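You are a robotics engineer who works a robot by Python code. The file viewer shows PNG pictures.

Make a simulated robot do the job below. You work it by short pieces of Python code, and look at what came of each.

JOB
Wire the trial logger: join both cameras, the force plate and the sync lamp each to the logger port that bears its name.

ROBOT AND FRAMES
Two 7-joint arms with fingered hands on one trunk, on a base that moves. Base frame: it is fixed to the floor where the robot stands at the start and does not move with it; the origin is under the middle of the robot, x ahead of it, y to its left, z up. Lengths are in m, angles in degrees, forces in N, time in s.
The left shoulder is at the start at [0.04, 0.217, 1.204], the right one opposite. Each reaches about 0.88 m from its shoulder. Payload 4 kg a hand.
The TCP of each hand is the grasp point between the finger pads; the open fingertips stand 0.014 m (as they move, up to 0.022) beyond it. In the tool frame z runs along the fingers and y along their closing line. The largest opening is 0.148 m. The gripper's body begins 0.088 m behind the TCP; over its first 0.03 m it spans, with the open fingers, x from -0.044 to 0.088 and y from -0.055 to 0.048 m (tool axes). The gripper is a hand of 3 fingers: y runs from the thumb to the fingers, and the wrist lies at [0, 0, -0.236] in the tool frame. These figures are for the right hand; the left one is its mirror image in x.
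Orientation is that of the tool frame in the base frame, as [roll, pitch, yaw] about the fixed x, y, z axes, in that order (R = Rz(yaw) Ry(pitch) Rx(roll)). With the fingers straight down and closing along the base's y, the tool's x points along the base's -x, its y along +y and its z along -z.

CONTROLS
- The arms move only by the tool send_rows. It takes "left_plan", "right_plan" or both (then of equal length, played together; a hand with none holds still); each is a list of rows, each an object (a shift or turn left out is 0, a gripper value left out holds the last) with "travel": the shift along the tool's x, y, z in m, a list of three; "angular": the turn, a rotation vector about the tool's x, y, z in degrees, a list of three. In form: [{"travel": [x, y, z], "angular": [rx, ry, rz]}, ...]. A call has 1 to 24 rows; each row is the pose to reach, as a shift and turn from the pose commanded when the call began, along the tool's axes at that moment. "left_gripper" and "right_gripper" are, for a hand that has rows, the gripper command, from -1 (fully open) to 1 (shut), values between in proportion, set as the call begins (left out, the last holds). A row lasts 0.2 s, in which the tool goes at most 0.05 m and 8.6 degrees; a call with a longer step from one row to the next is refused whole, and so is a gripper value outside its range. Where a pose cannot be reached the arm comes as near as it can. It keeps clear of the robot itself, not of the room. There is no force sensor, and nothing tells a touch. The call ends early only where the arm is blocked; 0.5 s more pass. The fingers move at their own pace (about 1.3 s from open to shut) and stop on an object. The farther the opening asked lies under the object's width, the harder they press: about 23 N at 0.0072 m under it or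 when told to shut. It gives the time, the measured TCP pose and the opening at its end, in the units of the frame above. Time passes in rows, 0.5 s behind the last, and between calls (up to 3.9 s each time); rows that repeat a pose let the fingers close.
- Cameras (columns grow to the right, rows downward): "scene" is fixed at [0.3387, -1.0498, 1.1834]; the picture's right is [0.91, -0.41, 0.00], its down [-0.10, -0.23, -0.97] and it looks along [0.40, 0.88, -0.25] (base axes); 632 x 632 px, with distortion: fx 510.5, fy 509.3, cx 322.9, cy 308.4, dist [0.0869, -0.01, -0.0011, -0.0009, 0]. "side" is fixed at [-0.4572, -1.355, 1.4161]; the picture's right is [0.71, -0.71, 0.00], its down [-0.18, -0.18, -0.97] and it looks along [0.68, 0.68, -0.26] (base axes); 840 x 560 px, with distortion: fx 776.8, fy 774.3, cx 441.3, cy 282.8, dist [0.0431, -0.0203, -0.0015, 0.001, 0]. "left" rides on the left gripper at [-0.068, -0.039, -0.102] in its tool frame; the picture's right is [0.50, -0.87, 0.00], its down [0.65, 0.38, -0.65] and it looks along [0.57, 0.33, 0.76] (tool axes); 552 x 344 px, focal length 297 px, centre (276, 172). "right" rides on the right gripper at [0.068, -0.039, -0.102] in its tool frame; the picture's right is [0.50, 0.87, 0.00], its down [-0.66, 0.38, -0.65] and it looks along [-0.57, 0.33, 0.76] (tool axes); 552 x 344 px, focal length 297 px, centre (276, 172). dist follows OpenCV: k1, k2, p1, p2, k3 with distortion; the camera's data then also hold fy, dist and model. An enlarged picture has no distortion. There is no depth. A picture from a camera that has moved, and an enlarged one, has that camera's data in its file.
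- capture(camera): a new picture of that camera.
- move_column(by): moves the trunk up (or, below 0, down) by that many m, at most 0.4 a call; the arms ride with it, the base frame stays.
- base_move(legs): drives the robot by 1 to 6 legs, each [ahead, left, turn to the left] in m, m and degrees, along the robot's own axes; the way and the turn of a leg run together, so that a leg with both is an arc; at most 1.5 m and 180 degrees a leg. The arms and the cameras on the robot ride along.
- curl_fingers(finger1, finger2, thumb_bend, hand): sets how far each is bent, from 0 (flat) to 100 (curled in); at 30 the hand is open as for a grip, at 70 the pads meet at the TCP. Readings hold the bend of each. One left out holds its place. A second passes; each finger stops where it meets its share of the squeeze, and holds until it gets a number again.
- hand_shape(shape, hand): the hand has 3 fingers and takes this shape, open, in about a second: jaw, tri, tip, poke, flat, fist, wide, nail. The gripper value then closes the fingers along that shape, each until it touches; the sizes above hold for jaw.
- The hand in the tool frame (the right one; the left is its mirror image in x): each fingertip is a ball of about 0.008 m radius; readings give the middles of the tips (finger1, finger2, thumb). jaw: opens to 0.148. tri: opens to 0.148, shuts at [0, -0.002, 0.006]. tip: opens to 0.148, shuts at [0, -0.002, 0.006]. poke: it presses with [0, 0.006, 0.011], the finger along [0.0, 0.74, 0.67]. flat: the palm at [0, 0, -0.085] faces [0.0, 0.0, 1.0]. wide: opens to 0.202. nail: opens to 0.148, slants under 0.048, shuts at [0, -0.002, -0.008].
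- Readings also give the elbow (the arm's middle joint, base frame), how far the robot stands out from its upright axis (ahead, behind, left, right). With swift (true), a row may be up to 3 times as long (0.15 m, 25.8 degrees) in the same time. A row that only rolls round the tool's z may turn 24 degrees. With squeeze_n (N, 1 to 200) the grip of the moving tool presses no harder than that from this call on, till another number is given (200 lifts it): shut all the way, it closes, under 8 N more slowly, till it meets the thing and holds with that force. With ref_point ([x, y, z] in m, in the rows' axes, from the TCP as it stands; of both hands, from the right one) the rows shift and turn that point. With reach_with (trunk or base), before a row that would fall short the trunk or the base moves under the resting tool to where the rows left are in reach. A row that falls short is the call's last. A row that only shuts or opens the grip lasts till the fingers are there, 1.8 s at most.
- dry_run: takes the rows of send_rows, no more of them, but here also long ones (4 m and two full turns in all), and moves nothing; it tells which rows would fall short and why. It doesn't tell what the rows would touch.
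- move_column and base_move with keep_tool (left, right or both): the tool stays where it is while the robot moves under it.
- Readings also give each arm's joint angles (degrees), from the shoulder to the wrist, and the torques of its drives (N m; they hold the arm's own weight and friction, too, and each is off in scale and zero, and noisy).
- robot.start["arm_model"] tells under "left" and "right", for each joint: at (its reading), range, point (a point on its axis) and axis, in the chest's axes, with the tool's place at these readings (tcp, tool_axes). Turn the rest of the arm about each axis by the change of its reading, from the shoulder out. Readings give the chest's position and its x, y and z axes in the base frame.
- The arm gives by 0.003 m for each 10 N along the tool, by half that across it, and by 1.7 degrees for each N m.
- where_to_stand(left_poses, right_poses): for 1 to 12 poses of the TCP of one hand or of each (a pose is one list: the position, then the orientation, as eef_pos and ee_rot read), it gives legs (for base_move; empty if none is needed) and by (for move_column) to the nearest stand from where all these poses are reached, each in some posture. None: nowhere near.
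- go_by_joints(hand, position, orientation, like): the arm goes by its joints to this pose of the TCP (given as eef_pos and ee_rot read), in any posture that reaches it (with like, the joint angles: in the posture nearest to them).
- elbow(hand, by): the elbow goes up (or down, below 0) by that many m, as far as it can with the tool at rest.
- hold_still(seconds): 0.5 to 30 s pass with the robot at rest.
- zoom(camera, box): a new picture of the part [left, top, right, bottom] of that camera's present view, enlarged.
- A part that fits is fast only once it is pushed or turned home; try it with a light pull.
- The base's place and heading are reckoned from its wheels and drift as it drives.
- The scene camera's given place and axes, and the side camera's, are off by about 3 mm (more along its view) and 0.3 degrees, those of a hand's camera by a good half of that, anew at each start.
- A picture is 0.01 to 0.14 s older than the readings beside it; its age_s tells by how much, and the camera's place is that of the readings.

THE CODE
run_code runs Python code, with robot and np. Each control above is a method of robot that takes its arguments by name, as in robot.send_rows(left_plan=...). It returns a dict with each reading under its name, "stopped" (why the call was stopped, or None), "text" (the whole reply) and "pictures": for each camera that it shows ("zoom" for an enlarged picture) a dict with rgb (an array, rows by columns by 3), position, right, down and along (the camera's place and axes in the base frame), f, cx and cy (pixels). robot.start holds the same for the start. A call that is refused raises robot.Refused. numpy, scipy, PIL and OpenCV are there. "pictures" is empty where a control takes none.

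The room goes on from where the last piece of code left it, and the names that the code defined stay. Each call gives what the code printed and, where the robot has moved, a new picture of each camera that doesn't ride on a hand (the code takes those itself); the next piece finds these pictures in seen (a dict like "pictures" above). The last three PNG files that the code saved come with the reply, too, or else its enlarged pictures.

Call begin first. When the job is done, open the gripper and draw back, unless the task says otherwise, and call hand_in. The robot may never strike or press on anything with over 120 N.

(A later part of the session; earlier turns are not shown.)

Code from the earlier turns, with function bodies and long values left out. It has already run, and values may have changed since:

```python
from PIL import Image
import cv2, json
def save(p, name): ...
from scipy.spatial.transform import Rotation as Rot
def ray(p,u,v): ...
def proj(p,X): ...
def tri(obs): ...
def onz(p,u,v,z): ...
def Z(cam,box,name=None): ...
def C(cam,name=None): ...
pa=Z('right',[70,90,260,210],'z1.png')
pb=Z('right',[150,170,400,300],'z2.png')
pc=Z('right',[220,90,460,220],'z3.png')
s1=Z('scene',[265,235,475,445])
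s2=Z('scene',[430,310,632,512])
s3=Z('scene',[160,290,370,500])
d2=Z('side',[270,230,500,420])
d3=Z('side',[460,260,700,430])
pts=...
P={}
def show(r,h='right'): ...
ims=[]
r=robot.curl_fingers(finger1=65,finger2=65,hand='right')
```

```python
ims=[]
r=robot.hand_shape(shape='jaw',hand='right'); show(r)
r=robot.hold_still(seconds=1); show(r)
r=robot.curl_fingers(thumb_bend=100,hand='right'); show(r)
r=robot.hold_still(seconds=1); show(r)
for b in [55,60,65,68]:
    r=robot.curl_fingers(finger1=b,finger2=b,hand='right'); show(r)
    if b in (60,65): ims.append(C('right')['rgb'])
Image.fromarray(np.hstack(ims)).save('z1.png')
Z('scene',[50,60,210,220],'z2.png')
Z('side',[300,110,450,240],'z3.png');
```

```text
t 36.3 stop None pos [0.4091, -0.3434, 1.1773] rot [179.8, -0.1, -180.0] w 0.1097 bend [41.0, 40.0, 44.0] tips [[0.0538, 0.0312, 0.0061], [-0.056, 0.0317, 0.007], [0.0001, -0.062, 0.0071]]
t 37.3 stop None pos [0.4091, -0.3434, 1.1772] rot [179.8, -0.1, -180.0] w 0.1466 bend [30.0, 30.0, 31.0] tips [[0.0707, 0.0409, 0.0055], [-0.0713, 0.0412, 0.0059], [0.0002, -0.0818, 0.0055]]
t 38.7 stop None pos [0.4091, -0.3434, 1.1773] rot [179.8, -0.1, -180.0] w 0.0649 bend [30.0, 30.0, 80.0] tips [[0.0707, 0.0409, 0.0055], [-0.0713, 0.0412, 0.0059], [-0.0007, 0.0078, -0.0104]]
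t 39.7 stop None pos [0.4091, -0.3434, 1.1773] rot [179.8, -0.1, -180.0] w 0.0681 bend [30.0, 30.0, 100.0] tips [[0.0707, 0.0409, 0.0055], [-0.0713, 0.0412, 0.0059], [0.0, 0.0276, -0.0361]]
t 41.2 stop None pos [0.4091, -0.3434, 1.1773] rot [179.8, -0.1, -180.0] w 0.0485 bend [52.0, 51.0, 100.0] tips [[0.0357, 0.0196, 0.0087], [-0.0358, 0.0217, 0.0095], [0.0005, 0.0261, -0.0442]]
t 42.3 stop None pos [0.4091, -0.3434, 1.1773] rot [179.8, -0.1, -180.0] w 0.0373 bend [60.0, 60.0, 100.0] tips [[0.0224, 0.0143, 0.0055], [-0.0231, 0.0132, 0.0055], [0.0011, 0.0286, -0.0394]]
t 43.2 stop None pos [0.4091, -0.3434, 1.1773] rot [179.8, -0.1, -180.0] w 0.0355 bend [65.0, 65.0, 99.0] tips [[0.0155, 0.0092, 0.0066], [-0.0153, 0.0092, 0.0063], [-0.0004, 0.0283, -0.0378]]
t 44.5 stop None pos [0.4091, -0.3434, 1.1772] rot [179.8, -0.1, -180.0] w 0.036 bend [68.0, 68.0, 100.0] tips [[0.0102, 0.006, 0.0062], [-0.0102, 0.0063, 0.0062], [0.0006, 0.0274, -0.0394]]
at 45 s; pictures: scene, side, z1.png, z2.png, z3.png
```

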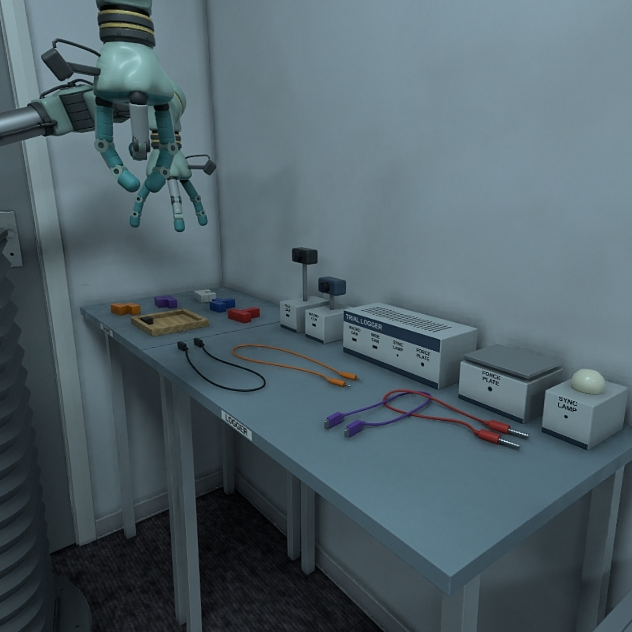

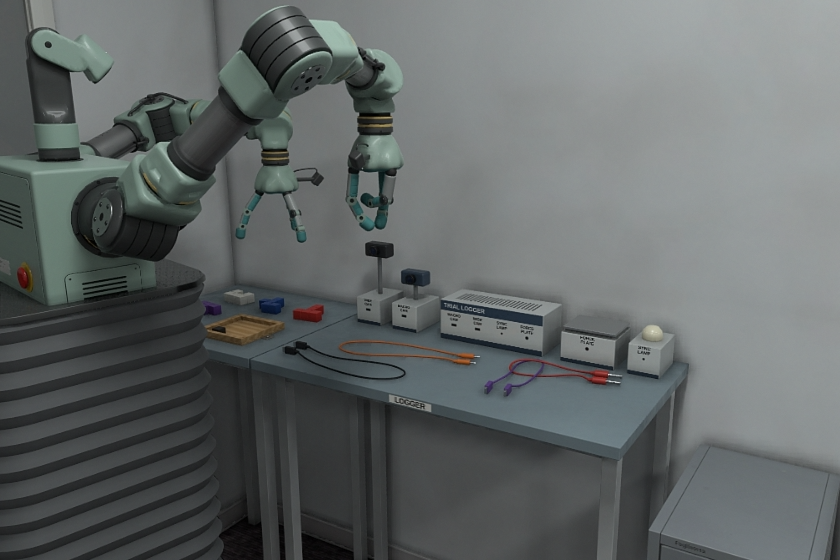

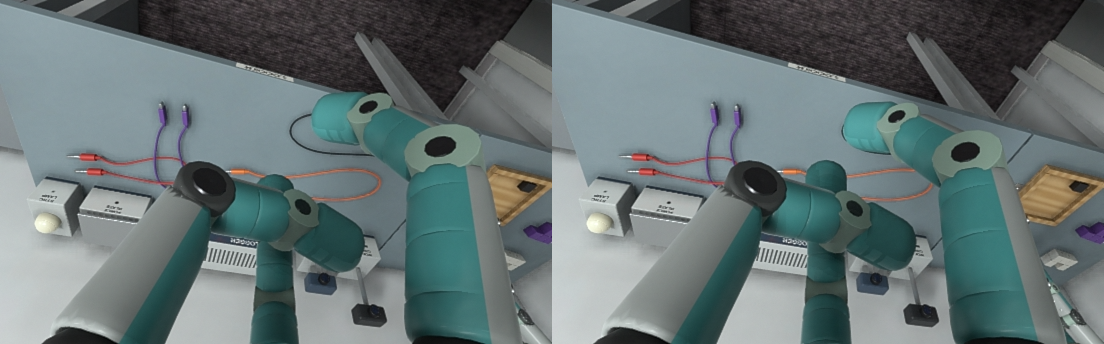

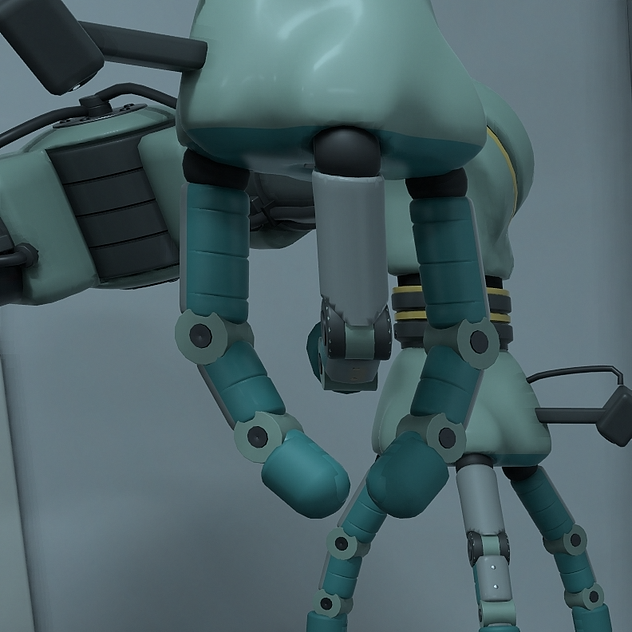

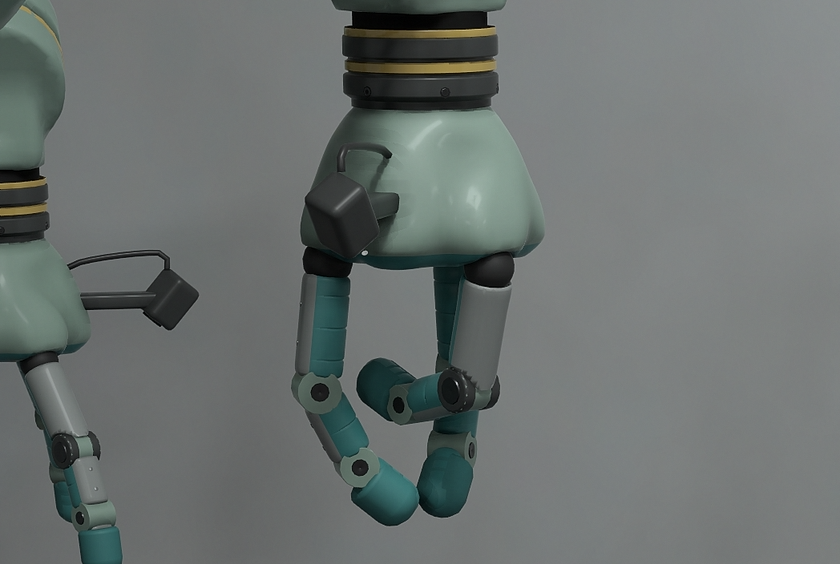

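```python
r=robot.curl_fingers(finger1=30,finger2=30,hand='right')
r=robot.hand_shape(shape='jaw',hand='right'); r=robot.hold_still(seconds=1.5); show(r)
TH=np.radians(14.1); N=np.array([np.cos(TH),np.sin(TH),0]); T=np.array([-np.sin(TH),np.cos(TH),0]); UP=np.array([0,0,1.])
RT=np.stack([N,T,UP],1)
tb=lambda X: np.array(X)@RT
bt=lambda X: np.array(X)@RT.T
# table edges
sc=robot.start['pictures']['scene']; sd=robot.start['pictures']['side']
for nm,(p,u,v) in {'fr':(sc,451,577),'fl':(sc,144,349),'fr2':(sd,619,447),'fl2':(sd,251,361),'br':(sd,688,364)}.items():
    print(nm,tb(onz(p,u,v,0.80)))
r=robot.base_move(legs=[[0,0,14.3],[0.0,-0.41,0]]); print(r['text'])
```

```text
t 48.4 stop None pos [0.4091, -0.3434, 1.1773] rot [179.8, -0.1, -180.0] w 0.1477 bend [30.0, 30.0, 30.0] tips [[0.0711, 0.0415, 0.0062], [-0.0715, 0.0409, 0.0059], [0.0004, -0.0817, 0.0057]]
fr [ 0.4406 -0.8408  0.8   ]
fl [0.4518 0.0334 0.8   ]
fr2 [ 0.4326 -0.8379  0.8   ]
fl2 [0.4173 0.0053 0.8   ]
br [ 0.9005 -0.8387  0.8   ]
time: 52.2
left_eef_pos: [0.5659, -0.1667, 1.085]
left_ee_rot: [-179.8, -0.2, -165.5]
left_grip_width: 0.148
left_shape: jaw
left_bend: [30.0, 30.0, 30.0]
left_fingertips: [[-0.0706, 0.0412, 0.0062], [0.0708, 0.0415, 0.0062], [-0.0008, -0.082, 0.0064]]
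left_joint angles: [112.1, 26.0, -101.8, 93.3, -103.8, 105.5, -58.4]
left_joint torques: [21.3, -1.82, 8.97, -2.19, -0.03, 0.02, 0.09]
left_elbow: [0.3614, 0.0272, 1.3263]
right_eef_pos: [0.5824, -0.6302, 1.1788]
right_ee_rot: [179.9, -0.1, -165.6]
right_grip_width: 0.1477
right_shape: jaw
right_bend: [30.0, 30.0, 30.0]
right_fingertips: [[0.0711, 0.0415, 0.0062], [-0.0715, 0.0409, 0.0059], [0.0004, -0.0817, 0.0057]]
right_joint angles: [-19.3, 135.5, 26.3, 106.4, -77.3, 94.3, 92.3]
right_joint torques: [11.04, 9.39, 4.01, -3.95, -0.08, 0.24, -0.07]
right_elbow: [0.3645, -0.8129, 1.449]
trunk travel left (down, up): [-0.375, 0.131]
robot x, y, heading: [0.0985, -0.3999, 14.3]
stands out: [0.602, 0.276, 0.422, 0.542]
chest position: [0.1054, -0.3984, 1.204]
chest axes: [[0.9689, 0.2473, -0.0042], [-0.2473, 0.9689, -0.0012], [0.0037, 0.0022, 1.0]]
at 52 s; pictures: scene, side
```

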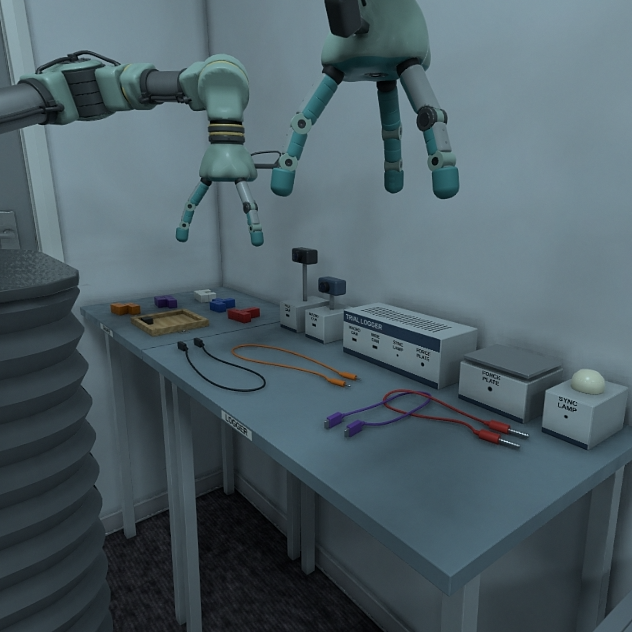

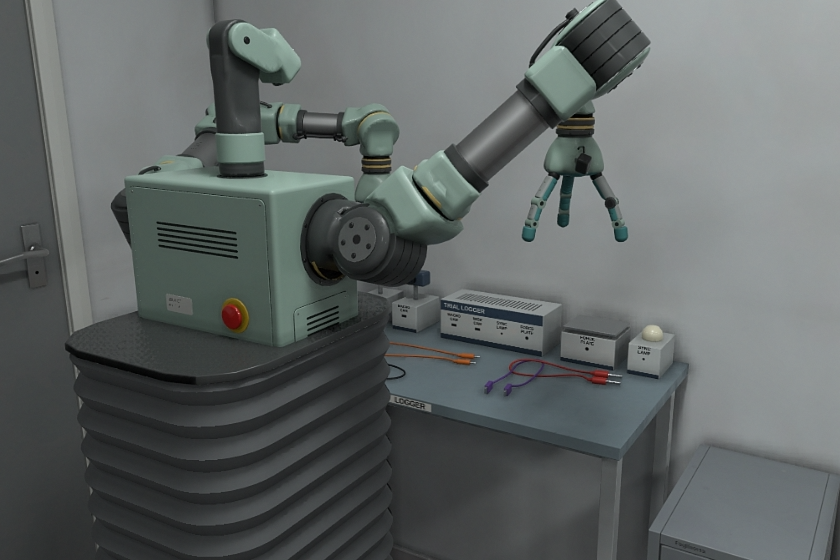

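```python
r=robot.base_move(legs=[[0.10,0,0]]); last=r
print(r['robot x, y, heading'], r['stopped'])
AM=robot.start['arm_model']
def chest(r=None):
    r=r or last
    return np.array(r['chest position']), np.array(r['chest axes']).T
def fk(h,q,r=None,full=False):
    m=AM[h]; R=np.eye(3); p=np.zeros(3); pts=[]; axs=[]
    for i in range(7):
        a=np.array(m['axis'][i]); a=a/np.linalg.norm(a); c=np.array(m['point'][i])
        pts.append(R@c+p); axs.append(R@a)
        Ri=Rot.from_rotvec(a*np.radians(q[i]-m['at'][i])).as_matrix()
        p=R@(c-Ri@c)+p; R=R@Ri
    cp,cR=chest(r)
    X=cp+cR@(R@np.array(m['tcp'])+p); RR=cR@R@np.array(m['tool_axes']).T
    if full: return X,RR,[cp+cR@x for x in pts],[cR@x for x in axs]
    return X,RR
def pose(h,r=None):
    r=r or last
    return np.array(r[h+'_eef_pos']), Rot.from_euler('xyz',r[h+'_ee_rot'],degrees=True).as_matrix()
for h in ['left','right']:
    X,R=fk(h,last[h+'_joint angles']); X2,R2=pose(h)
    print(X,X2,np.degrees(Rot.from_matrix(R.T@R2).as_rotvec()))
def ori(yaw,tilt,roll=0):
    # tool y points along horizontal direction 'yaw' (deg from N, ccw); hand leans back by tilt; roll about that direction
    a=np.cos(np.radians(yaw))*N+np.sin(np.radians(yaw))*T; t=np.radians(tilt)
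    z=-UP*np.cos(t)+a*np.sin(t); y=a*np.cos(t)+UP*np.sin(t)
    return Rot.from_rotvec(a*np.radians(roll)).as_matrix()@np.stack([np.cross(y,z),y,z],1)
def ik(h,X,R,q0,iters=100,r=None):
    q=np.array(q0,float); rg=np.array(AM[h]['range'])
    for i in range(iters):
        x,RR,pts,axs=fk(h,q,r,True)
        e=np.r_[X-x,0.3*Rot.from_matrix(R@RR.T).as_rotvec()]
        if np.linalg.norm(e)<3e-4: return q,True
        J=np.array([np.r_[np.cross(a,x-p),0.3*a] for p,a in zip(pts,axs)]).T
        dq=np.degrees(J.T@np.linalg.solve(J@J.T+1e-3*np.eye(6),e))
        m=np.abs(dq).max()
        if m>15: dq*=15/m
        q=np.clip(q+dq,rg[:,0]+3,rg[:,1]-3)
    return q,False
rng=np.random.default_rng(0)
def sols(h,X,R,n=25):
    rg=np.array(AM[h]['range']); out=[]
    for i in range(n):
        q,ok=ik(h,X,R,rng.uniform(rg[:,0],rg[:,1]),60)
        if ok: out.append(q)
    return out
for h,t in [('right',-0.55),('left',-0.25)]:
    print(h)
    for q in sorted(sols(h,bt([0.76,t,0.845]),ori(0,28),30),key=lambda q:q[2]):
        print(q.round(0), tb(fk(h,q,full=True)[2][3]).round(2))
```

```text
[0.201, -0.3769, 14.2] None
[ 0.6566 -0.1468  1.0888] [ 0.6612 -0.1465  1.0869] [-0.1008  0.2064  0.0116]
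[ 0.6728 -0.6092  1.1807] [ 0.6772 -0.6084  1.1781] [-0.0645  0.1666 -0.0112]
right
[ 100.   12. -144.   79. -114.   37. -105.] [ 0.5  -0.69  1.25]
[ 100.   12. -144.   79.   85.  -37.   94.] [ 0.5  -0.69  1.25]
[  97.   16. -135.   79. -120.   44. -110.] [ 0.5  -0.71  1.23]
[  92.   20. -124.   79.   80.  -54.   91.] [ 0.49 -0.73  1.2 ]
[  70.   25.  -84.   79. -154.   81. -143.] [ 0.46 -0.76  1.09]
[  65.   24.  -75.   79. -161.   87. -150.] [ 0.46 -0.75  1.07]
[  65.   24.  -75.   79. -161.   87. -150.] [ 0.46 -0.75  1.07]
[  41.    1.  -16.   79.   40. -111.   52.] [ 0.4  -0.63  0.95]
[  40.  -15.    8.   79.   18. -108.   31.] [ 0.39 -0.54  0.95]
[ 40. -17.  10.  79. 128. 107. 140.] [ 0.39 -0.53  0.95]
left
[ 100.   15. -144.   79.   84.  -36.   91.] [ 0.49 -0.12  1.24]
[ 100.   15. -144.   79. -115.   36. -107.] [ 0.49 -0.12  1.24]
[ 100.   15. -144.   79. -115.   36. -107.] [ 0.49 -0.12  1.24]
[ 100.   15. -144.   79.   84.  -36.   91.] [ 0.49 -0.12  1.24]
[  97.   19. -135.   79.   82.  -43.   90.] [ 0.49 -0.1   1.23]
[  91.   23. -122.   79.   80.  -54.   87.] [ 0.48 -0.07  1.19]
[  83.   27. -107.   79.   77.  -64.   85.] [ 0.47 -0.06  1.15]
[ 71.  28. -86.  79.  73. -78.  80.] [ 0.46 -0.05  1.1 ]
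[  63.   26.  -72.   79. -161.   86. -153.] [ 0.45 -0.06  1.06]
[ 62.  26. -69.  79.  69. -88.  76.] [ 0.44 -0.06  1.05]
[ 44.  10. -27.  79. 161. 108. 169.] [ 0.41 -0.15  0.96]
[  40.    1.  -12.   79.   40. -111.   48.] [ 0.4  -0.2   0.95]
[ 40.  -9.   3.  79. 135. 110. 142.] [ 0.39 -0.25  0.95]
[  40.  -10.    4.   79.   25. -110.   33.] [ 0.39 -0.26  0.95]
[ 40. -14.  11.  79. 129. 108. 137.] [ 0.39 -0.28  0.95]
at 54 s; pictures: scene, side
```

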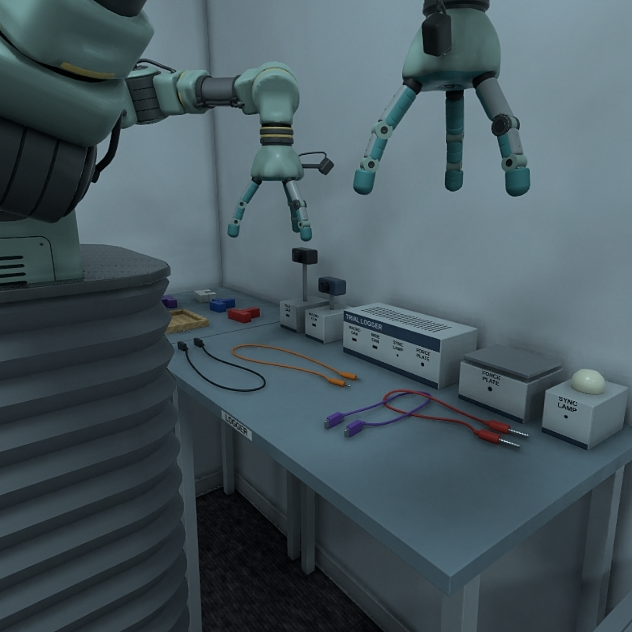

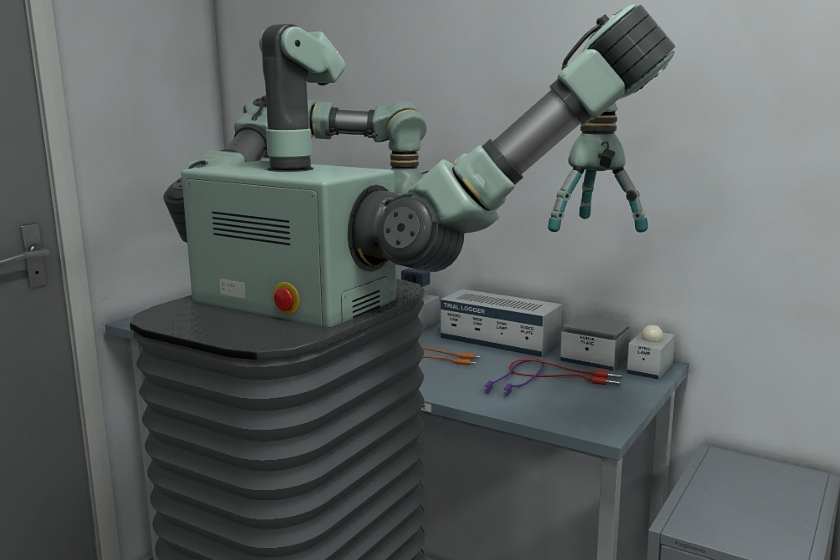

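```python
def upd(r):
    global last
    last=r
    if r.get('stopped'): print('STOPPED:',r['stopped'])
    return r
def rows_to(X0,R0,way,step=0.03,astep=7.0):
    rows=[];Xa,Ra=X0,R0
    for X,R in way:
        rv=Rot.from_matrix(Ra.T@R).as_rotvec()
        n=max(1,int(np.ceil(max(np.linalg.norm(X-Xa)/step,np.degrees(np.linalg.norm(rv))/astep))))
        for i in range(1,n+1):
            s=i/n; rows.append((Xa+(X-Xa)*s,Ra@Rot.from_rotvec(rv*s).as_matrix()))
        Xa,Ra=X,R
    return rows
def send(h,X0,R0,rows,**kw):
    while rows:
        ch,rows=rows[:24],rows[24:]
        plan=[{'travel':(R0.T@(X-X0)).tolist(),'angular':np.degrees(Rot.from_matrix(R0.T@R).as_rotvec()).tolist()} for X,R in ch]
        r=upd(robot.send_rows(**{h+'_plan':plan},**kw))
        if r.get('stopped'): return False
        X0,R0=ch[-1]
    return True
def path(h,way,step=0.03,astep=7.0,fix=True,**kw):
    X0,R0=pose(h); way=[(bt(x),R if R is not None else R0) for x,R in way]
    ok=send(h,X0,R0,rows_to(X0,R0,way,step,astep),**kw)
    X,R=way[-1]; X1,R1=pose(h)
    e=np.linalg.norm(X-X1); a=np.degrees(Rot.from_matrix(R1.T@R).magnitude())
    if ok and fix and (e>0.0007 or a>0.4) and e<0.006:
        ok=send(h,X1,R1,[(X,R)]); X1,R1=pose(h); e=np.linalg.norm(X-X1); a=np.degrees(Rot.from_matrix(R1.T@R).magnitude())
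    if e>0.002 or a>1: print('pose error mm',round(e*1000,1),'deg',round(a,1), last['text'][:300])
    return ok
def move(h,x,R=None,**kw): return path(h,[(x,R)],**kw)
def rel(h,d,rot=None,step=0.01,about=None,**kw):
    X0,R0=pose(h); Rw=np.eye(3) if rot is None else Rot.from_rotvec(bt(np.radians(rot))).as_matrix()
    c=X0 if about is None else bt(about)
    return send(h,X0,R0,rows_to(X0,R0,[(c+Rw@(X0-c)+bt(d),Rw@R0)],step,4.0),**kw)
def st(h):
    X,R=pose(h); y=tb(R[:,1]); 
    print(h,'tb',tb(X),'yaw %.1f tilt %.1f roll %.1f'%(np.degrees(np.arctan2(y[1],y[0])),np.degrees(np.arcsin(y[2])),np.degrees(np.arcsin(R[2,0]))),'q',np.round(last[h+'_joint angles']).astype(int).tolist(),'bend',last[h+'_bend'],'tips',last[h+'_fingertips'])
def gbj(h,x,R,like=None):
    kw={} if like is None else {'like':[float(v) for v in like]}
    return upd(robot.go_by_joints(hand=h,position=bt(x).tolist(),orientation=Rot.from_matrix(R).as_euler('xyz',degrees=True).tolist(),**kw))
def curl(h,f1=None,f2=None,th=None):
    kw={k:v for k,v in dict(finger1=f1,finger2=f2,thumb_bend=th).items() if v is not None}
    return upd(robot.curl_fingers(hand=h,**kw))
def wait(s): return upd(robot.hold_still(seconds=s))
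def Kof(p): return np.array([[p['f'],0,p['cx']],[0,p.get('fy',p['f']),p['cy']],[0,0,1.]])
def Rof(p): return np.stack([p['right'],p['down'],p['along']])
def rect(p,X,half,size=600,up=None):
    # virtual upright camera at the same place, aimed at X (base frame), 'half' metres half width at X
    o=np.array(p['position']); a=np.array(X)-o; d=np.linalg.norm(a); a/=d
    up=UP if up is None else up
    rr=np.cross(a,up); rr/=np.linalg.norm(rr); dn=np.cross(a,rr)
    q={'position':o,'right':rr,'down':dn,'along':a,'f':size/2*d/half,'cx':size/2,'cy':size/2}
    H=Kof(q)@Rof(q)@np.linalg.inv(Rof(p))@np.linalg.inv(Kof(p))
    Sh=np.array([[1,0,.5],[0,1,.5],[0,0,1]])
    q['rgb']=cv2.warpPerspective(np.asarray(p['rgb']),np.linalg.inv(Sh)@H@Sh,(size,size),flags=cv2.INTER_CUBIC)
    return q
SZ={'left':(552,344),'right':(552,344),'scene':(632,632),'side':(840,560)}
def look(cam,x,half,size=600,up=None,p0=None,gain=1.0):
    X=bt(x); p0=p0 or (C(cam) if cam in('left','right') else robot.start['pictures'][cam])
    u,v=proj(p0,X)[0]; d=(X-p0['position'])@p0['along']; W,Hh=SZ[cam]
    hh=p0['f']*half/d*1.15; hw=hh*W/Hh
    hh=min(hh,Hh/2);hw=min(hw,W/2)
    u=np.clip(u,hw,W-hw); v=np.clip(v,hh,Hh-hh)
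    p=Z(cam,[u-hw,v-hh,u+hw,v+hh])
    q=rect(p,X,half,size,up); q['raw']=p; q['tool']=pose(cam) if cam in('left','right') else None
    if gain!=1: q['rgb']=np.clip(q['rgb'].astype(float)*gain,0,255).astype(np.uint8)
    return q
def grid(q,step=50):
    im=np.ascontiguousarray(q['rgb']).copy(); h,w=im.shape[:2]
    for i in range(0,w,step):
        cv2.line(im,(i,0),(i,6),(255,255,0),1); cv2.line(im,(0,i),(6,i),(255,255,0),1)
    return im
def out(name,*qs):
    Image.fromarray(np.hstack([q['rgb'] if isinstance(q,dict) else q for q in qs])).save(name)
q,ok=ik('right',bt([0.60,-0.60,1.05]),ori(0,28),[97,16,-135,79,-120,44,-110]); print(q,ok)
r=gbj('right',[0.60,-0.60,1.05],ori(0,28),q); st('right'); st('left')
p=C('right','z1.png'); X,R=pose('right'); print(R.T@(p['position']-X), Rof(p)@R)
```

```text
[ 133.388    33.2717 -137.6439  125.8527 -119.3994   59.8807 -104.0893] True
Traceback (most recent call last):
  File "code11", line 79, in <module>
    r=gbj('right',[0.60,-0.60,1.05],ori(0,28),q); st('right'); st('left')
  File "code11", line 43, in gbj
    return upd(robot.go_by_joints(hand=h,position=bt(x).tolist(),orientation=Rot.from_matrix(R).as_euler('xyz',degrees=True).tolist(),**kw))
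               ~~~~~~~~~~~~~~~~~~^^^^^^^^^^^^^^^^^^^^^^^^^^^^^^^^^^^^^^^^^^^^^^^^^^^^^^^^^^^^^^^^^^^^^^^^^^^^^^^^^^^^^^^^^^^^^^^^^^^^^^^^^^
Refused: it found no way there; nothing moved
at 54 s; pictures: scene, side
```

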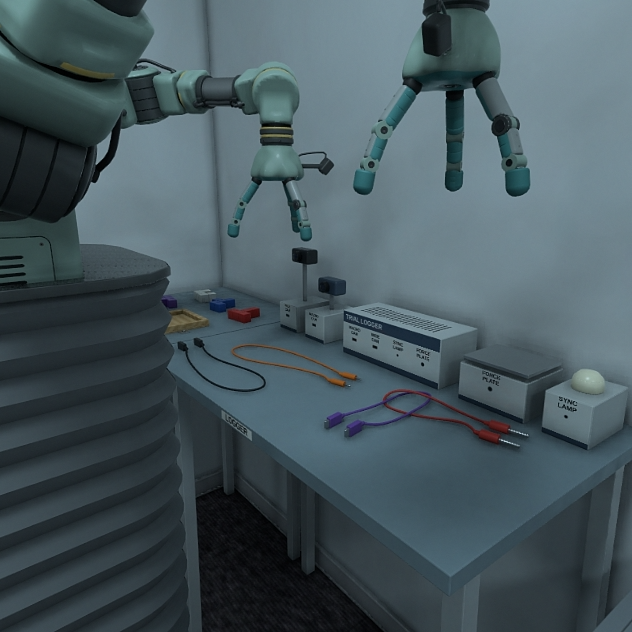

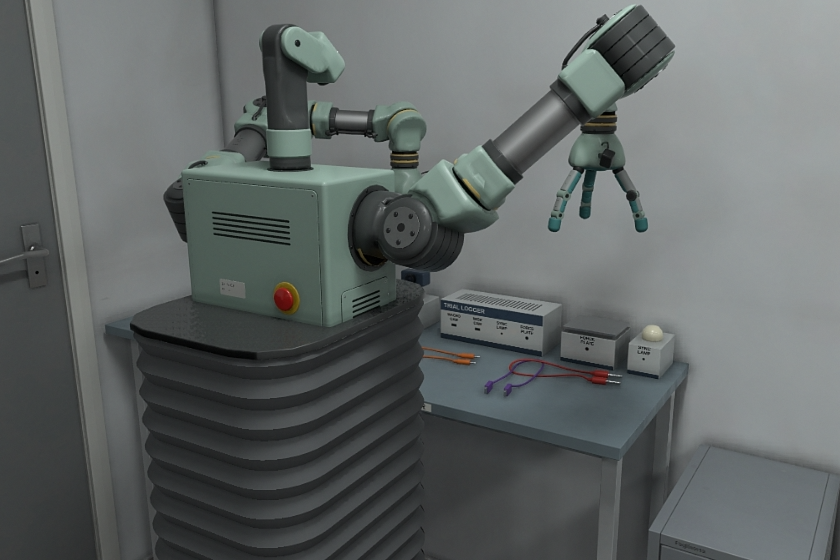

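```python
st('right')
X,R=pose('right'); q0=np.array(last['right_joint angles'])
done=False
for tgt,Rr,like in [([0.55,-0.72,1.12],ori(90,0),[110,30,-110,100,-105,90,100]),([0.55,-0.72,1.12],ori(180,0),[110,30,-110,100,-105,90,60]),([0.55,-0.72,1.12],ori(-90,0),[110,30,-110,100,-105,90,-30]),([0.55,-0.72,1.05],ori(180,0),[90,40,-90,100,-120,100,30])]:
    q,ok=ik('right',bt(tgt),Rr,like); print(q.round(),ok)
    # joint-space line: how far does the tool stray
    pp=np.array([tb(fk('right',q0+(q-q0)*s)[0]) for s in np.linspace(0,1,11)]); print(pp.min(0),pp.max(0))
    if not ok: continue
    try:
        r=gbj('right',tgt,Rr,q); done=True; break
    except robot.Refused as e: print(e)
st('right')
```

```text
right tb [ 0.5086 -0.755   1.1781] yaw 90.2 tilt 0.2 roll 0.0 q [-19, 135, 26, 106, -77, 94, 92] bend [30.0, 30.0, 30.0] tips [[0.0711, 0.0415, 0.0062], [-0.0715, 0.0409, 0.0059], [0.0004, -0.0817, 0.0057]]
[ 128.   53. -116.  105. -102.  109.  102.] True
[ 0.4312 -0.891   1.0501] [ 0.55   -0.7133  1.1877]
right tb [ 0.5501 -0.72    1.1211] yaw 90.2 tilt 0.0 roll -0.2 q [127, 54, -113, 106, -104, 112, 102] bend [30.0, 30.0, 30.0] tips [[0.0711, 0.0415, 0.0062], [-0.0715, 0.0409, 0.0059], [0.0004, -0.0817, 0.0057]]
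at 61 s; pictures: scene, side
```

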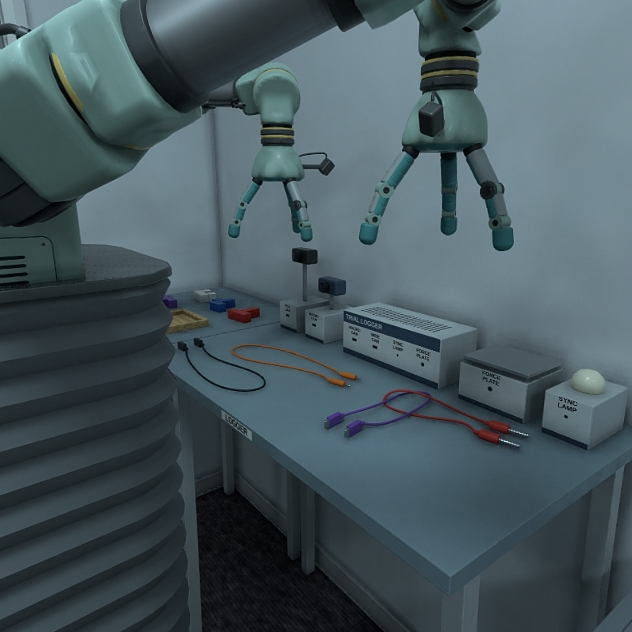

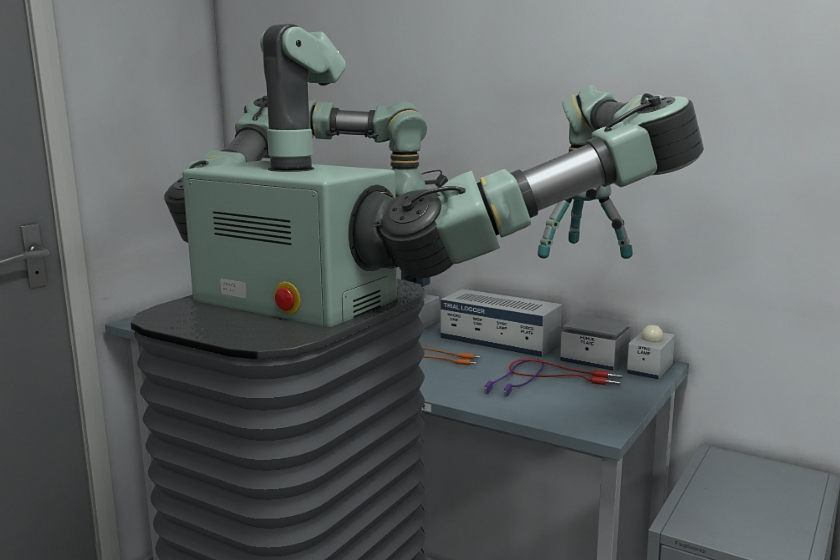

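```python
path('right',[([0.56,-0.70,1.10],ori(180,0)),([0.58,-0.68,1.06],ori(270,0)),([0.66,-0.66,0.99],ori(0,28))]); st('right'); st('left')
p=C('right','z1.png'); X,R=pose('right'); print(R.T@(p['position']-X), Rof(p)@R)
p=C('right'); print(R.T@(p['position']-X), Rof(p)@R)
```

```text
right tb [ 0.6591 -0.6595  0.9904] yaw 0.2 tilt 28.3 roll 0.0 q [116, 45, -128, 115, -129, 66, -121] bend [30.0, 30.0, 30.0] tips [[0.0711, 0.0415, 0.0062], [-0.0715, 0.0409, 0.0059], [0.0004, -0.0817, 0.0057]]
left tb [ 0.6065 -0.3013  1.0845] yaw 90.3 tilt 0.1 roll 0.1 q [112, 26, -102, 93, -104, 106, -58] bend [30.0, 30.0, 30.0] tips [[-0.0706, 0.0412, 0.0062], [0.0708, 0.0415, 0.0062], [-0.0008, -0.082, 0.0064]]
[ 0.0683 -0.0386 -0.1007] [[ 0.4999  0.8661  0.0005]
 [-0.6546  0.3783 -0.6545]
 [-0.567   0.3268  0.7561]]
[ 0.0683 -0.0386 -0.1007] [[ 0.4999  0.8661  0.0005]
 [-0.6546  0.3783 -0.6545]
 [-0.567   0.3268  0.7561]]
at 71 s; pictures: scene, side, z1.png
```

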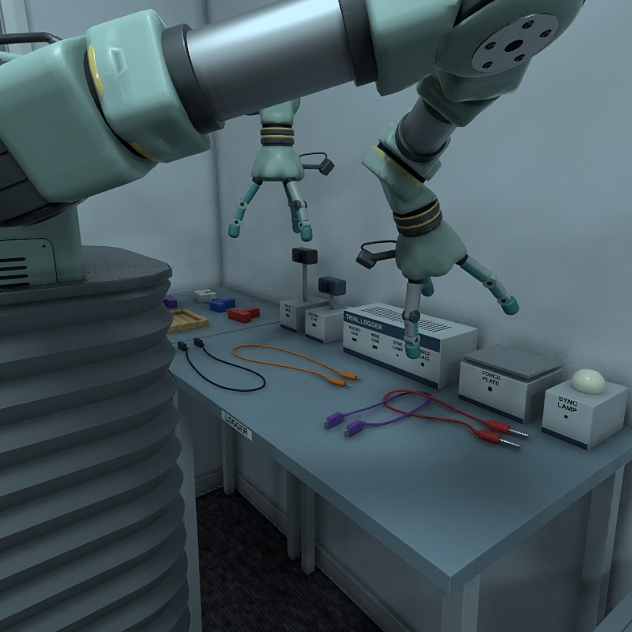

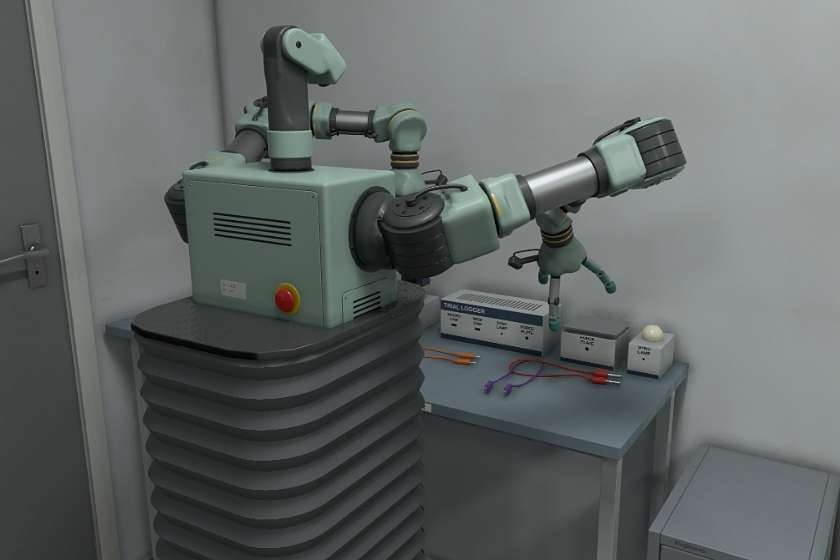

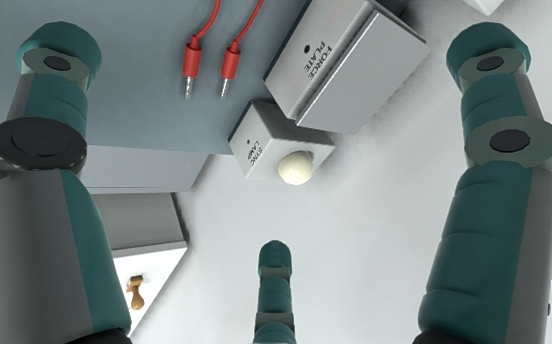

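```python
move('right',[0.66,-0.64,0.93],ori(30,12)); st('right')
C('right','z1.png')
PT={k:tb(v) for k,v in P.items()}; PT['sync_dev']=np.array([0.78,-0.775,0.84])
a=look('right',PT['force_dev'],0.025,500); b=look('right',PT['sync_dev'],0.025,500); c=look('right',[0.735,-0.70,0.805],0.06,500)
out('z2.png',a,b,c)
```

```text
right tb [ 0.6613 -0.6398  0.931 ] yaw 29.9 tilt 12.3 roll -0.1 q [114, 36, -136, 98, -92, 53, -171] bend [30.0, 30.0, 30.0] tips [[0.0711, 0.0415, 0.0062], [-0.0715, 0.0409, 0.0059], [0.0004, -0.0817, 0.0057]]
at 73 s; pictures: scene, side, z1.png, z2.png
```

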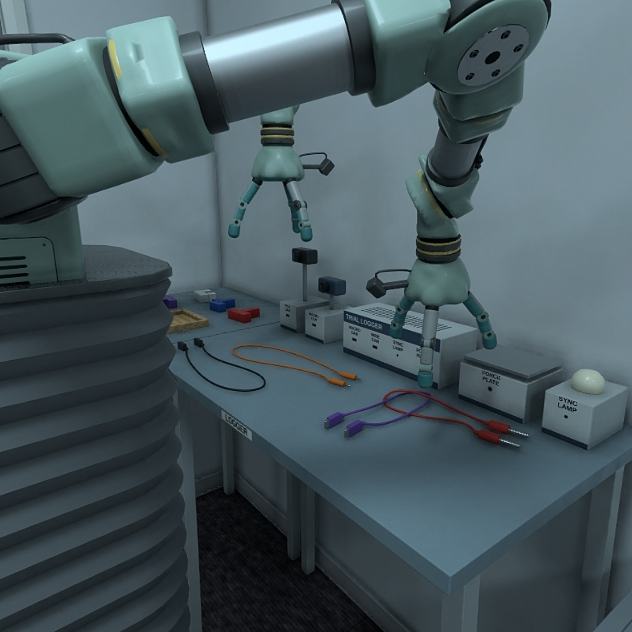

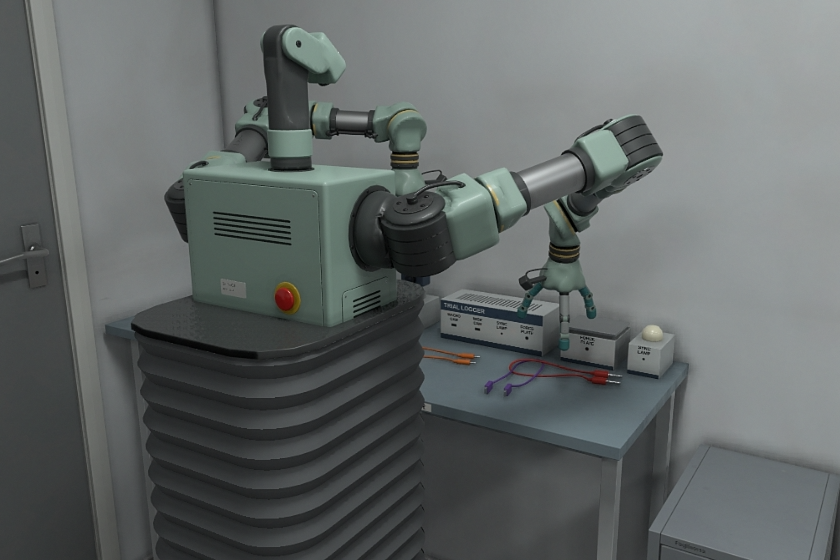

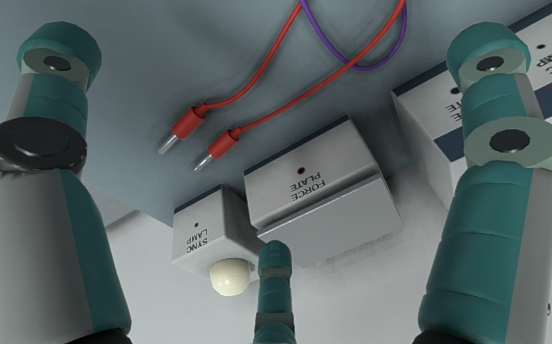

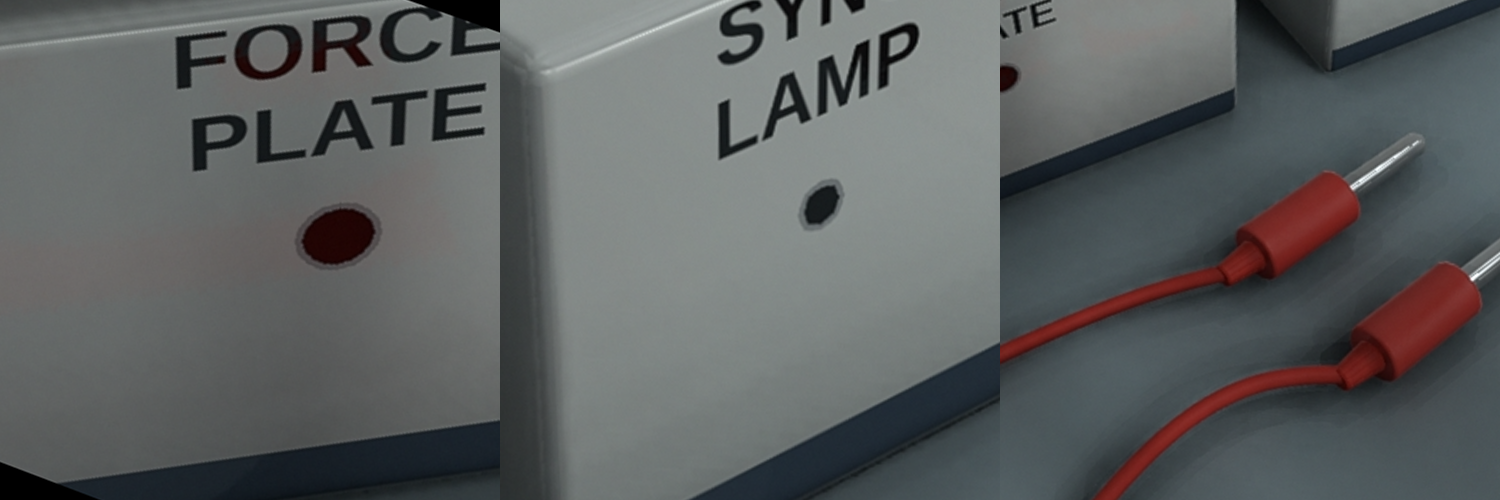

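```python
PORTS=['wide_dev','macro_dev','L_macro','L_wide','L_sync','L_force','force_dev','sync_dev']
for k in PORTS: PT[k]=PT[k]+[0,-0.006,0]
def ortho(p,c,u,v,hw,hh,res=0.0001):
    # metric view of the plane through c (tb) with right u and down v (tb)
    W=int(round(2*hw/res));H=int(round(2*hh/res))
    gx,gy=np.meshgrid((np.arange(W)+.5)*res-hw,(np.arange(H)+.5)*res-hh)
    Xs=bt(np.array(c)+gx[...,None]*np.array(u,float)+gy[...,None]*np.array(v,float)).reshape(-1,3)
    uv=(proj(p,Xs)-0.5).astype(np.float32).reshape(H,W,2)
    return cv2.remap(np.asarray(p['rgb']),uv[...,0],uv[...,1],cv2.INTER_CUBIC)
def front(p,c,hw=0.015,hh=0.015,res=0.0001): return ortho(p,c,[0,-1,0],[0,0,-1],hw,hh,res)
def top(p,c,hw=0.03,hh=0.03,res=0.00012): return ortho(p,c,[0,-1,0],[-1,0,0],hw,hh,res)
def findport(p,c,rad=0.008):
    res=0.0001; hw=0.02
    im=front(p,c,hw,hw,res); g=im.astype(float).max(2)*0+im[...,1]
    g=cv2.GaussianBlur(g,(0,0),1.5); bg=np.percentile(g[g>3],75) if (g>3).any() else 0
    m=((g<0.55*bg)).astype(np.uint8); m=cv2.morphologyEx(m,cv2.MORPH_OPEN,np.ones((3,3),np.uint8))
    n,lab,stt,cen=cv2.connectedComponentsWithStats(m); best=None
    for i in range(1,n):
        x,y,w,h,a=stt[i]
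        if x==0 or y==0 or x+w>=m.shape[1] or y+h>=m.shape[0]: continue
        if a<1000 or a>12000 or a/(w*h)<0.72: continue
        d=np.hypot(*(cen[i]+.5-hw/res))*res
        if d<rad and (best is None or d<best[0]): best=(d,cen[i]+.5,w*res,h*res)
    if best is None: return None
    x=np.array(c)+np.array([0,-(best[1][0]*res-hw),-(best[1][1]*res-hw)])
    u,v=proj(p,bt(x))[0]
    return dict(x=x,u=u,v=v,w=best[2],h=best[3])
OBS=[]; VIEWS=[]
def survey(h,names=PORTS,rad=0.009):
    p0=C(h); vid=len(VIEWS); VIEWS.append(dict(h=h,p=p0,pose=pose(h),q=last[h+'_joint angles']))
    for k in names:
        u,v=proj(p0,bt(PT[k]))[0]
        if not(15<u<537 and 15<v<329) or (bt(PT[k])-p0['position'])@p0['along']<0.03: continue
        q=look(h,PT[k],0.02,100,p0=p0); f=findport(q['raw'],PT[k],rad)
        if f: OBS.append((vid,k,q['raw'],f['u'],f['v'])); print(vid,k,f['x'],round(f['w']*1000,1),round(f['h']*1000,1))
    return p0
survey('right')
move('right',[0.65,-0.50,0.93],ori(25,12)); survey('right')
red_a=look('right',[0.735,-0.70,0.805],0.06,500)
move('left',[0.62,-0.05,1.08],ori(90,0)); 
move('right',[0.64,-0.38,0.93],ori(20,15)); p=survey('right'); save(p,'z1.png')
st('right')
```

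```text
0 L_force [ 0.7798 -0.5196  0.8419] 6.5 7.4
0 force_dev [ 0.7798 -0.6609  0.8419] 7.9 7.6
0 sync_dev [ 0.78   -0.7843  0.8414] 4.7 4.5
1 L_wide [ 0.78   -0.3922  0.8414] 9.0 5.7
1 L_sync [ 0.7799 -0.4529  0.8415] 4.6 4.5
1 L_force [ 0.7798 -0.5159  0.8415] 7.6 7.5
1 force_dev [ 0.7798 -0.6575  0.8414] 7.7 7.6
1 sync_dev [ 0.78   -0.7807  0.8411] 4.6 4.5
pose error mm 2.5 deg 0.2 time: 81.7
left_eef_pos: [0.6129, 0.1024, 1.0792]
left_ee_rot: [-179.9, -0.3, -166.2]
left_grip_width: 0.148
left_shape: jaw
left_bend: [30.0, 30.0, 30.0]
left_fingertips: [[-0.0706, 0.0412, 0.0062], [0.0708, 0.0415, 0.0062], [-0.0008, -0.082, 0.0064]]
left_joint angles: [118.4, 51.3, -114.3, 87.2, 
2 L_macro [ 0.7798 -0.3251  0.8412] 13.3 5.8
2 L_wide [ 0.78   -0.3883  0.8412] 13.3 5.8
2 L_sync [ 0.7799 -0.4514  0.8413] 4.6 4.5
2 L_force [ 0.7798 -0.5144  0.8416] 7.7 7.5
2 force_dev [ 0.7798 -0.6562  0.8418] 7.6 7.4
right tb [ 0.6414 -0.3799  0.9321] yaw 20.2 tilt 15.1 roll -0.1 q [106, 6, -121, 92, -106, 63, -130] bend [30.0, 30.0, 30.0] tips [[0.0711, 0.0415, 0.0062], [-0.0715, 0.0409, 0.0059], [0.0004, -0.0817, 0.0057]]
at 82 s; pictures: scene, side, z1.png
```

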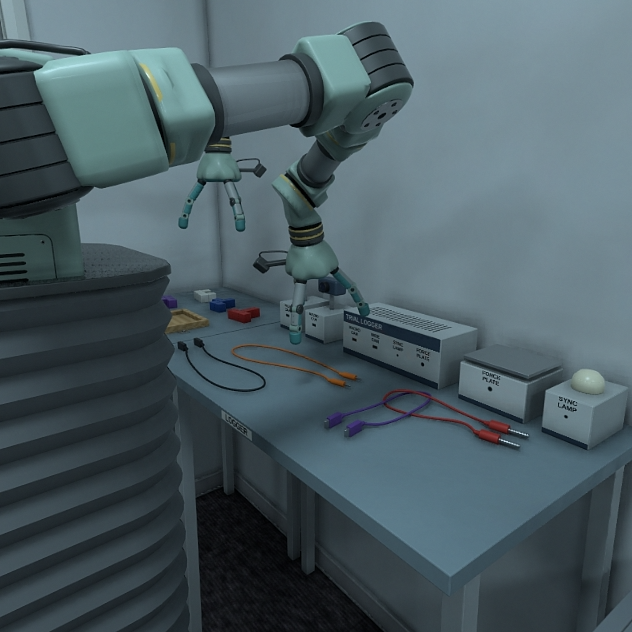

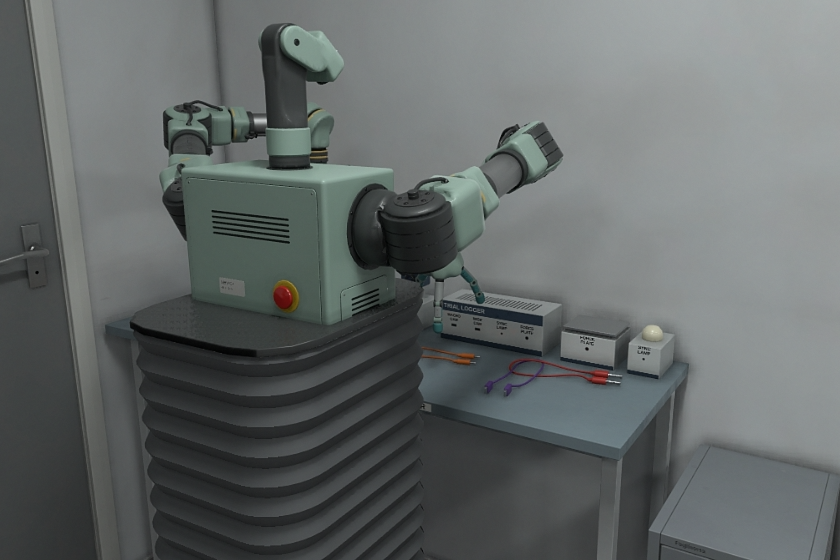

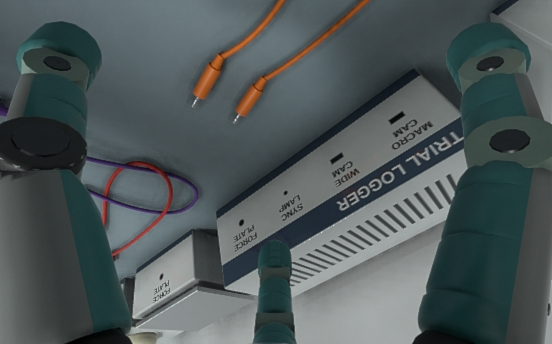

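```python
or_a=look('right',[0.68,-0.405,0.806],0.05,500)
move('right',[0.62,-0.52,0.92],ori(-60,0)); survey('right')
pur_a=look('right',[0.555,-0.55,0.808],0.045,500)
move('right',[0.60,-0.70,1.0],ori(-30,10))
move('left',[0.64,-0.14,0.94],ori(-20,15)); survey('left'); st('left')
move('left',[0.64,-0.30,0.94],ori(-20,15)); survey('left')
move('left',[0.64,-0.46,0.94],ori(-20,15)); survey('left'); st('left')
or_b=look('left',[0.68,-0.405,0.806],0.05,500)
out('z1.png',or_a,or_b,pur_a)
```

```text
pose error mm 2.2 deg 0.3 time: 92.8
left_eef_pos: [0.6541, 0.022, 0.941]
left_ee_rot: [164.8, -0.2, 84.1]
left_grip_width: 0.148
left_shape: jaw
left_bend: [30.0, 30.0, 30.0]
left_fingertips: [[-0.0706, 0.0412, 0.0062], [0.0708, 0.0415, 0.0062], [-0.0008, -0.082, 0.0064]]
left_joint angles: [103.5, 50.7, -116.1, 104.6, -114
4 wide_dev [ 0.783  -0.0688  0.8372] 13.7 5.9
4 macro_dev [ 0.7811 -0.1805  0.8387] 13.6 5.8
left tb [ 0.6398 -0.138   0.941 ] yaw -20.1 tilt 15.2 roll 0.2 q [104, 51, -116, 105, -114, 70, -165] bend [30.0, 30.0, 30.0] tips [[-0.0706, 0.0412, 0.0062], [0.0708, 0.0415, 0.0062], [-0.0008, -0.082, 0.0064]]
5 wide_dev [ 0.783  -0.0635  0.8362] 13.8 6.0
5 macro_dev [ 0.7811 -0.1773  0.838 ] 13.7 5.9
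5 L_macro [ 0.7798 -0.3232  0.8391] 13.5 5.8
5 L_wide [ 0.78   -0.3878  0.8389] 13.6 5.8
pose error mm 2.0 deg 0.3 time: 97.5
left_eef_pos: [0.7325, -0.2908, 0.9419]
left_ee_rot: [164.9, 0.3, 84.1]
left_grip_width: 0.148
left_shape: jaw
left_bend: [30.0, 30.0, 30.0]
left_fingertips: [[-0.0706, 0.0412, 0.0062], [0.0708, 0.0415, 0.0062], [-0.0008, -0.082, 0.0064]]
left_joint angles: [98.5, 7.1, -108.3, 90.2, -117.
6 wide_dev [ 0.783  -0.0614  0.8385] 12.5 5.8
6 macro_dev [ 0.7811 -0.1751  0.8402] 13.6 5.9
6 L_macro [ 0.7798 -0.3217  0.8411] 13.6 5.9
6 L_wide [ 0.78   -0.3861  0.8407] 13.6 5.9
6 L_sync [ 0.7799 -0.4506  0.8406] 4.8 4.5
6 L_force [ 0.7798 -0.5153  0.8406] 7.9 7.7
left tb [ 0.6396 -0.4605  0.9419] yaw -19.9 tilt 15.1 roll -0.3 q [98, 7, -108, 90, -118, 77, -136] bend [30.0, 30.0, 30.0] tips [[-0.0706, 0.0412, 0.0062], [0.0708, 0.0415, 0.0062], [-0.0008, -0.082, 0.0064]]
at 98 s; pictures: scene, side, z1.png
```

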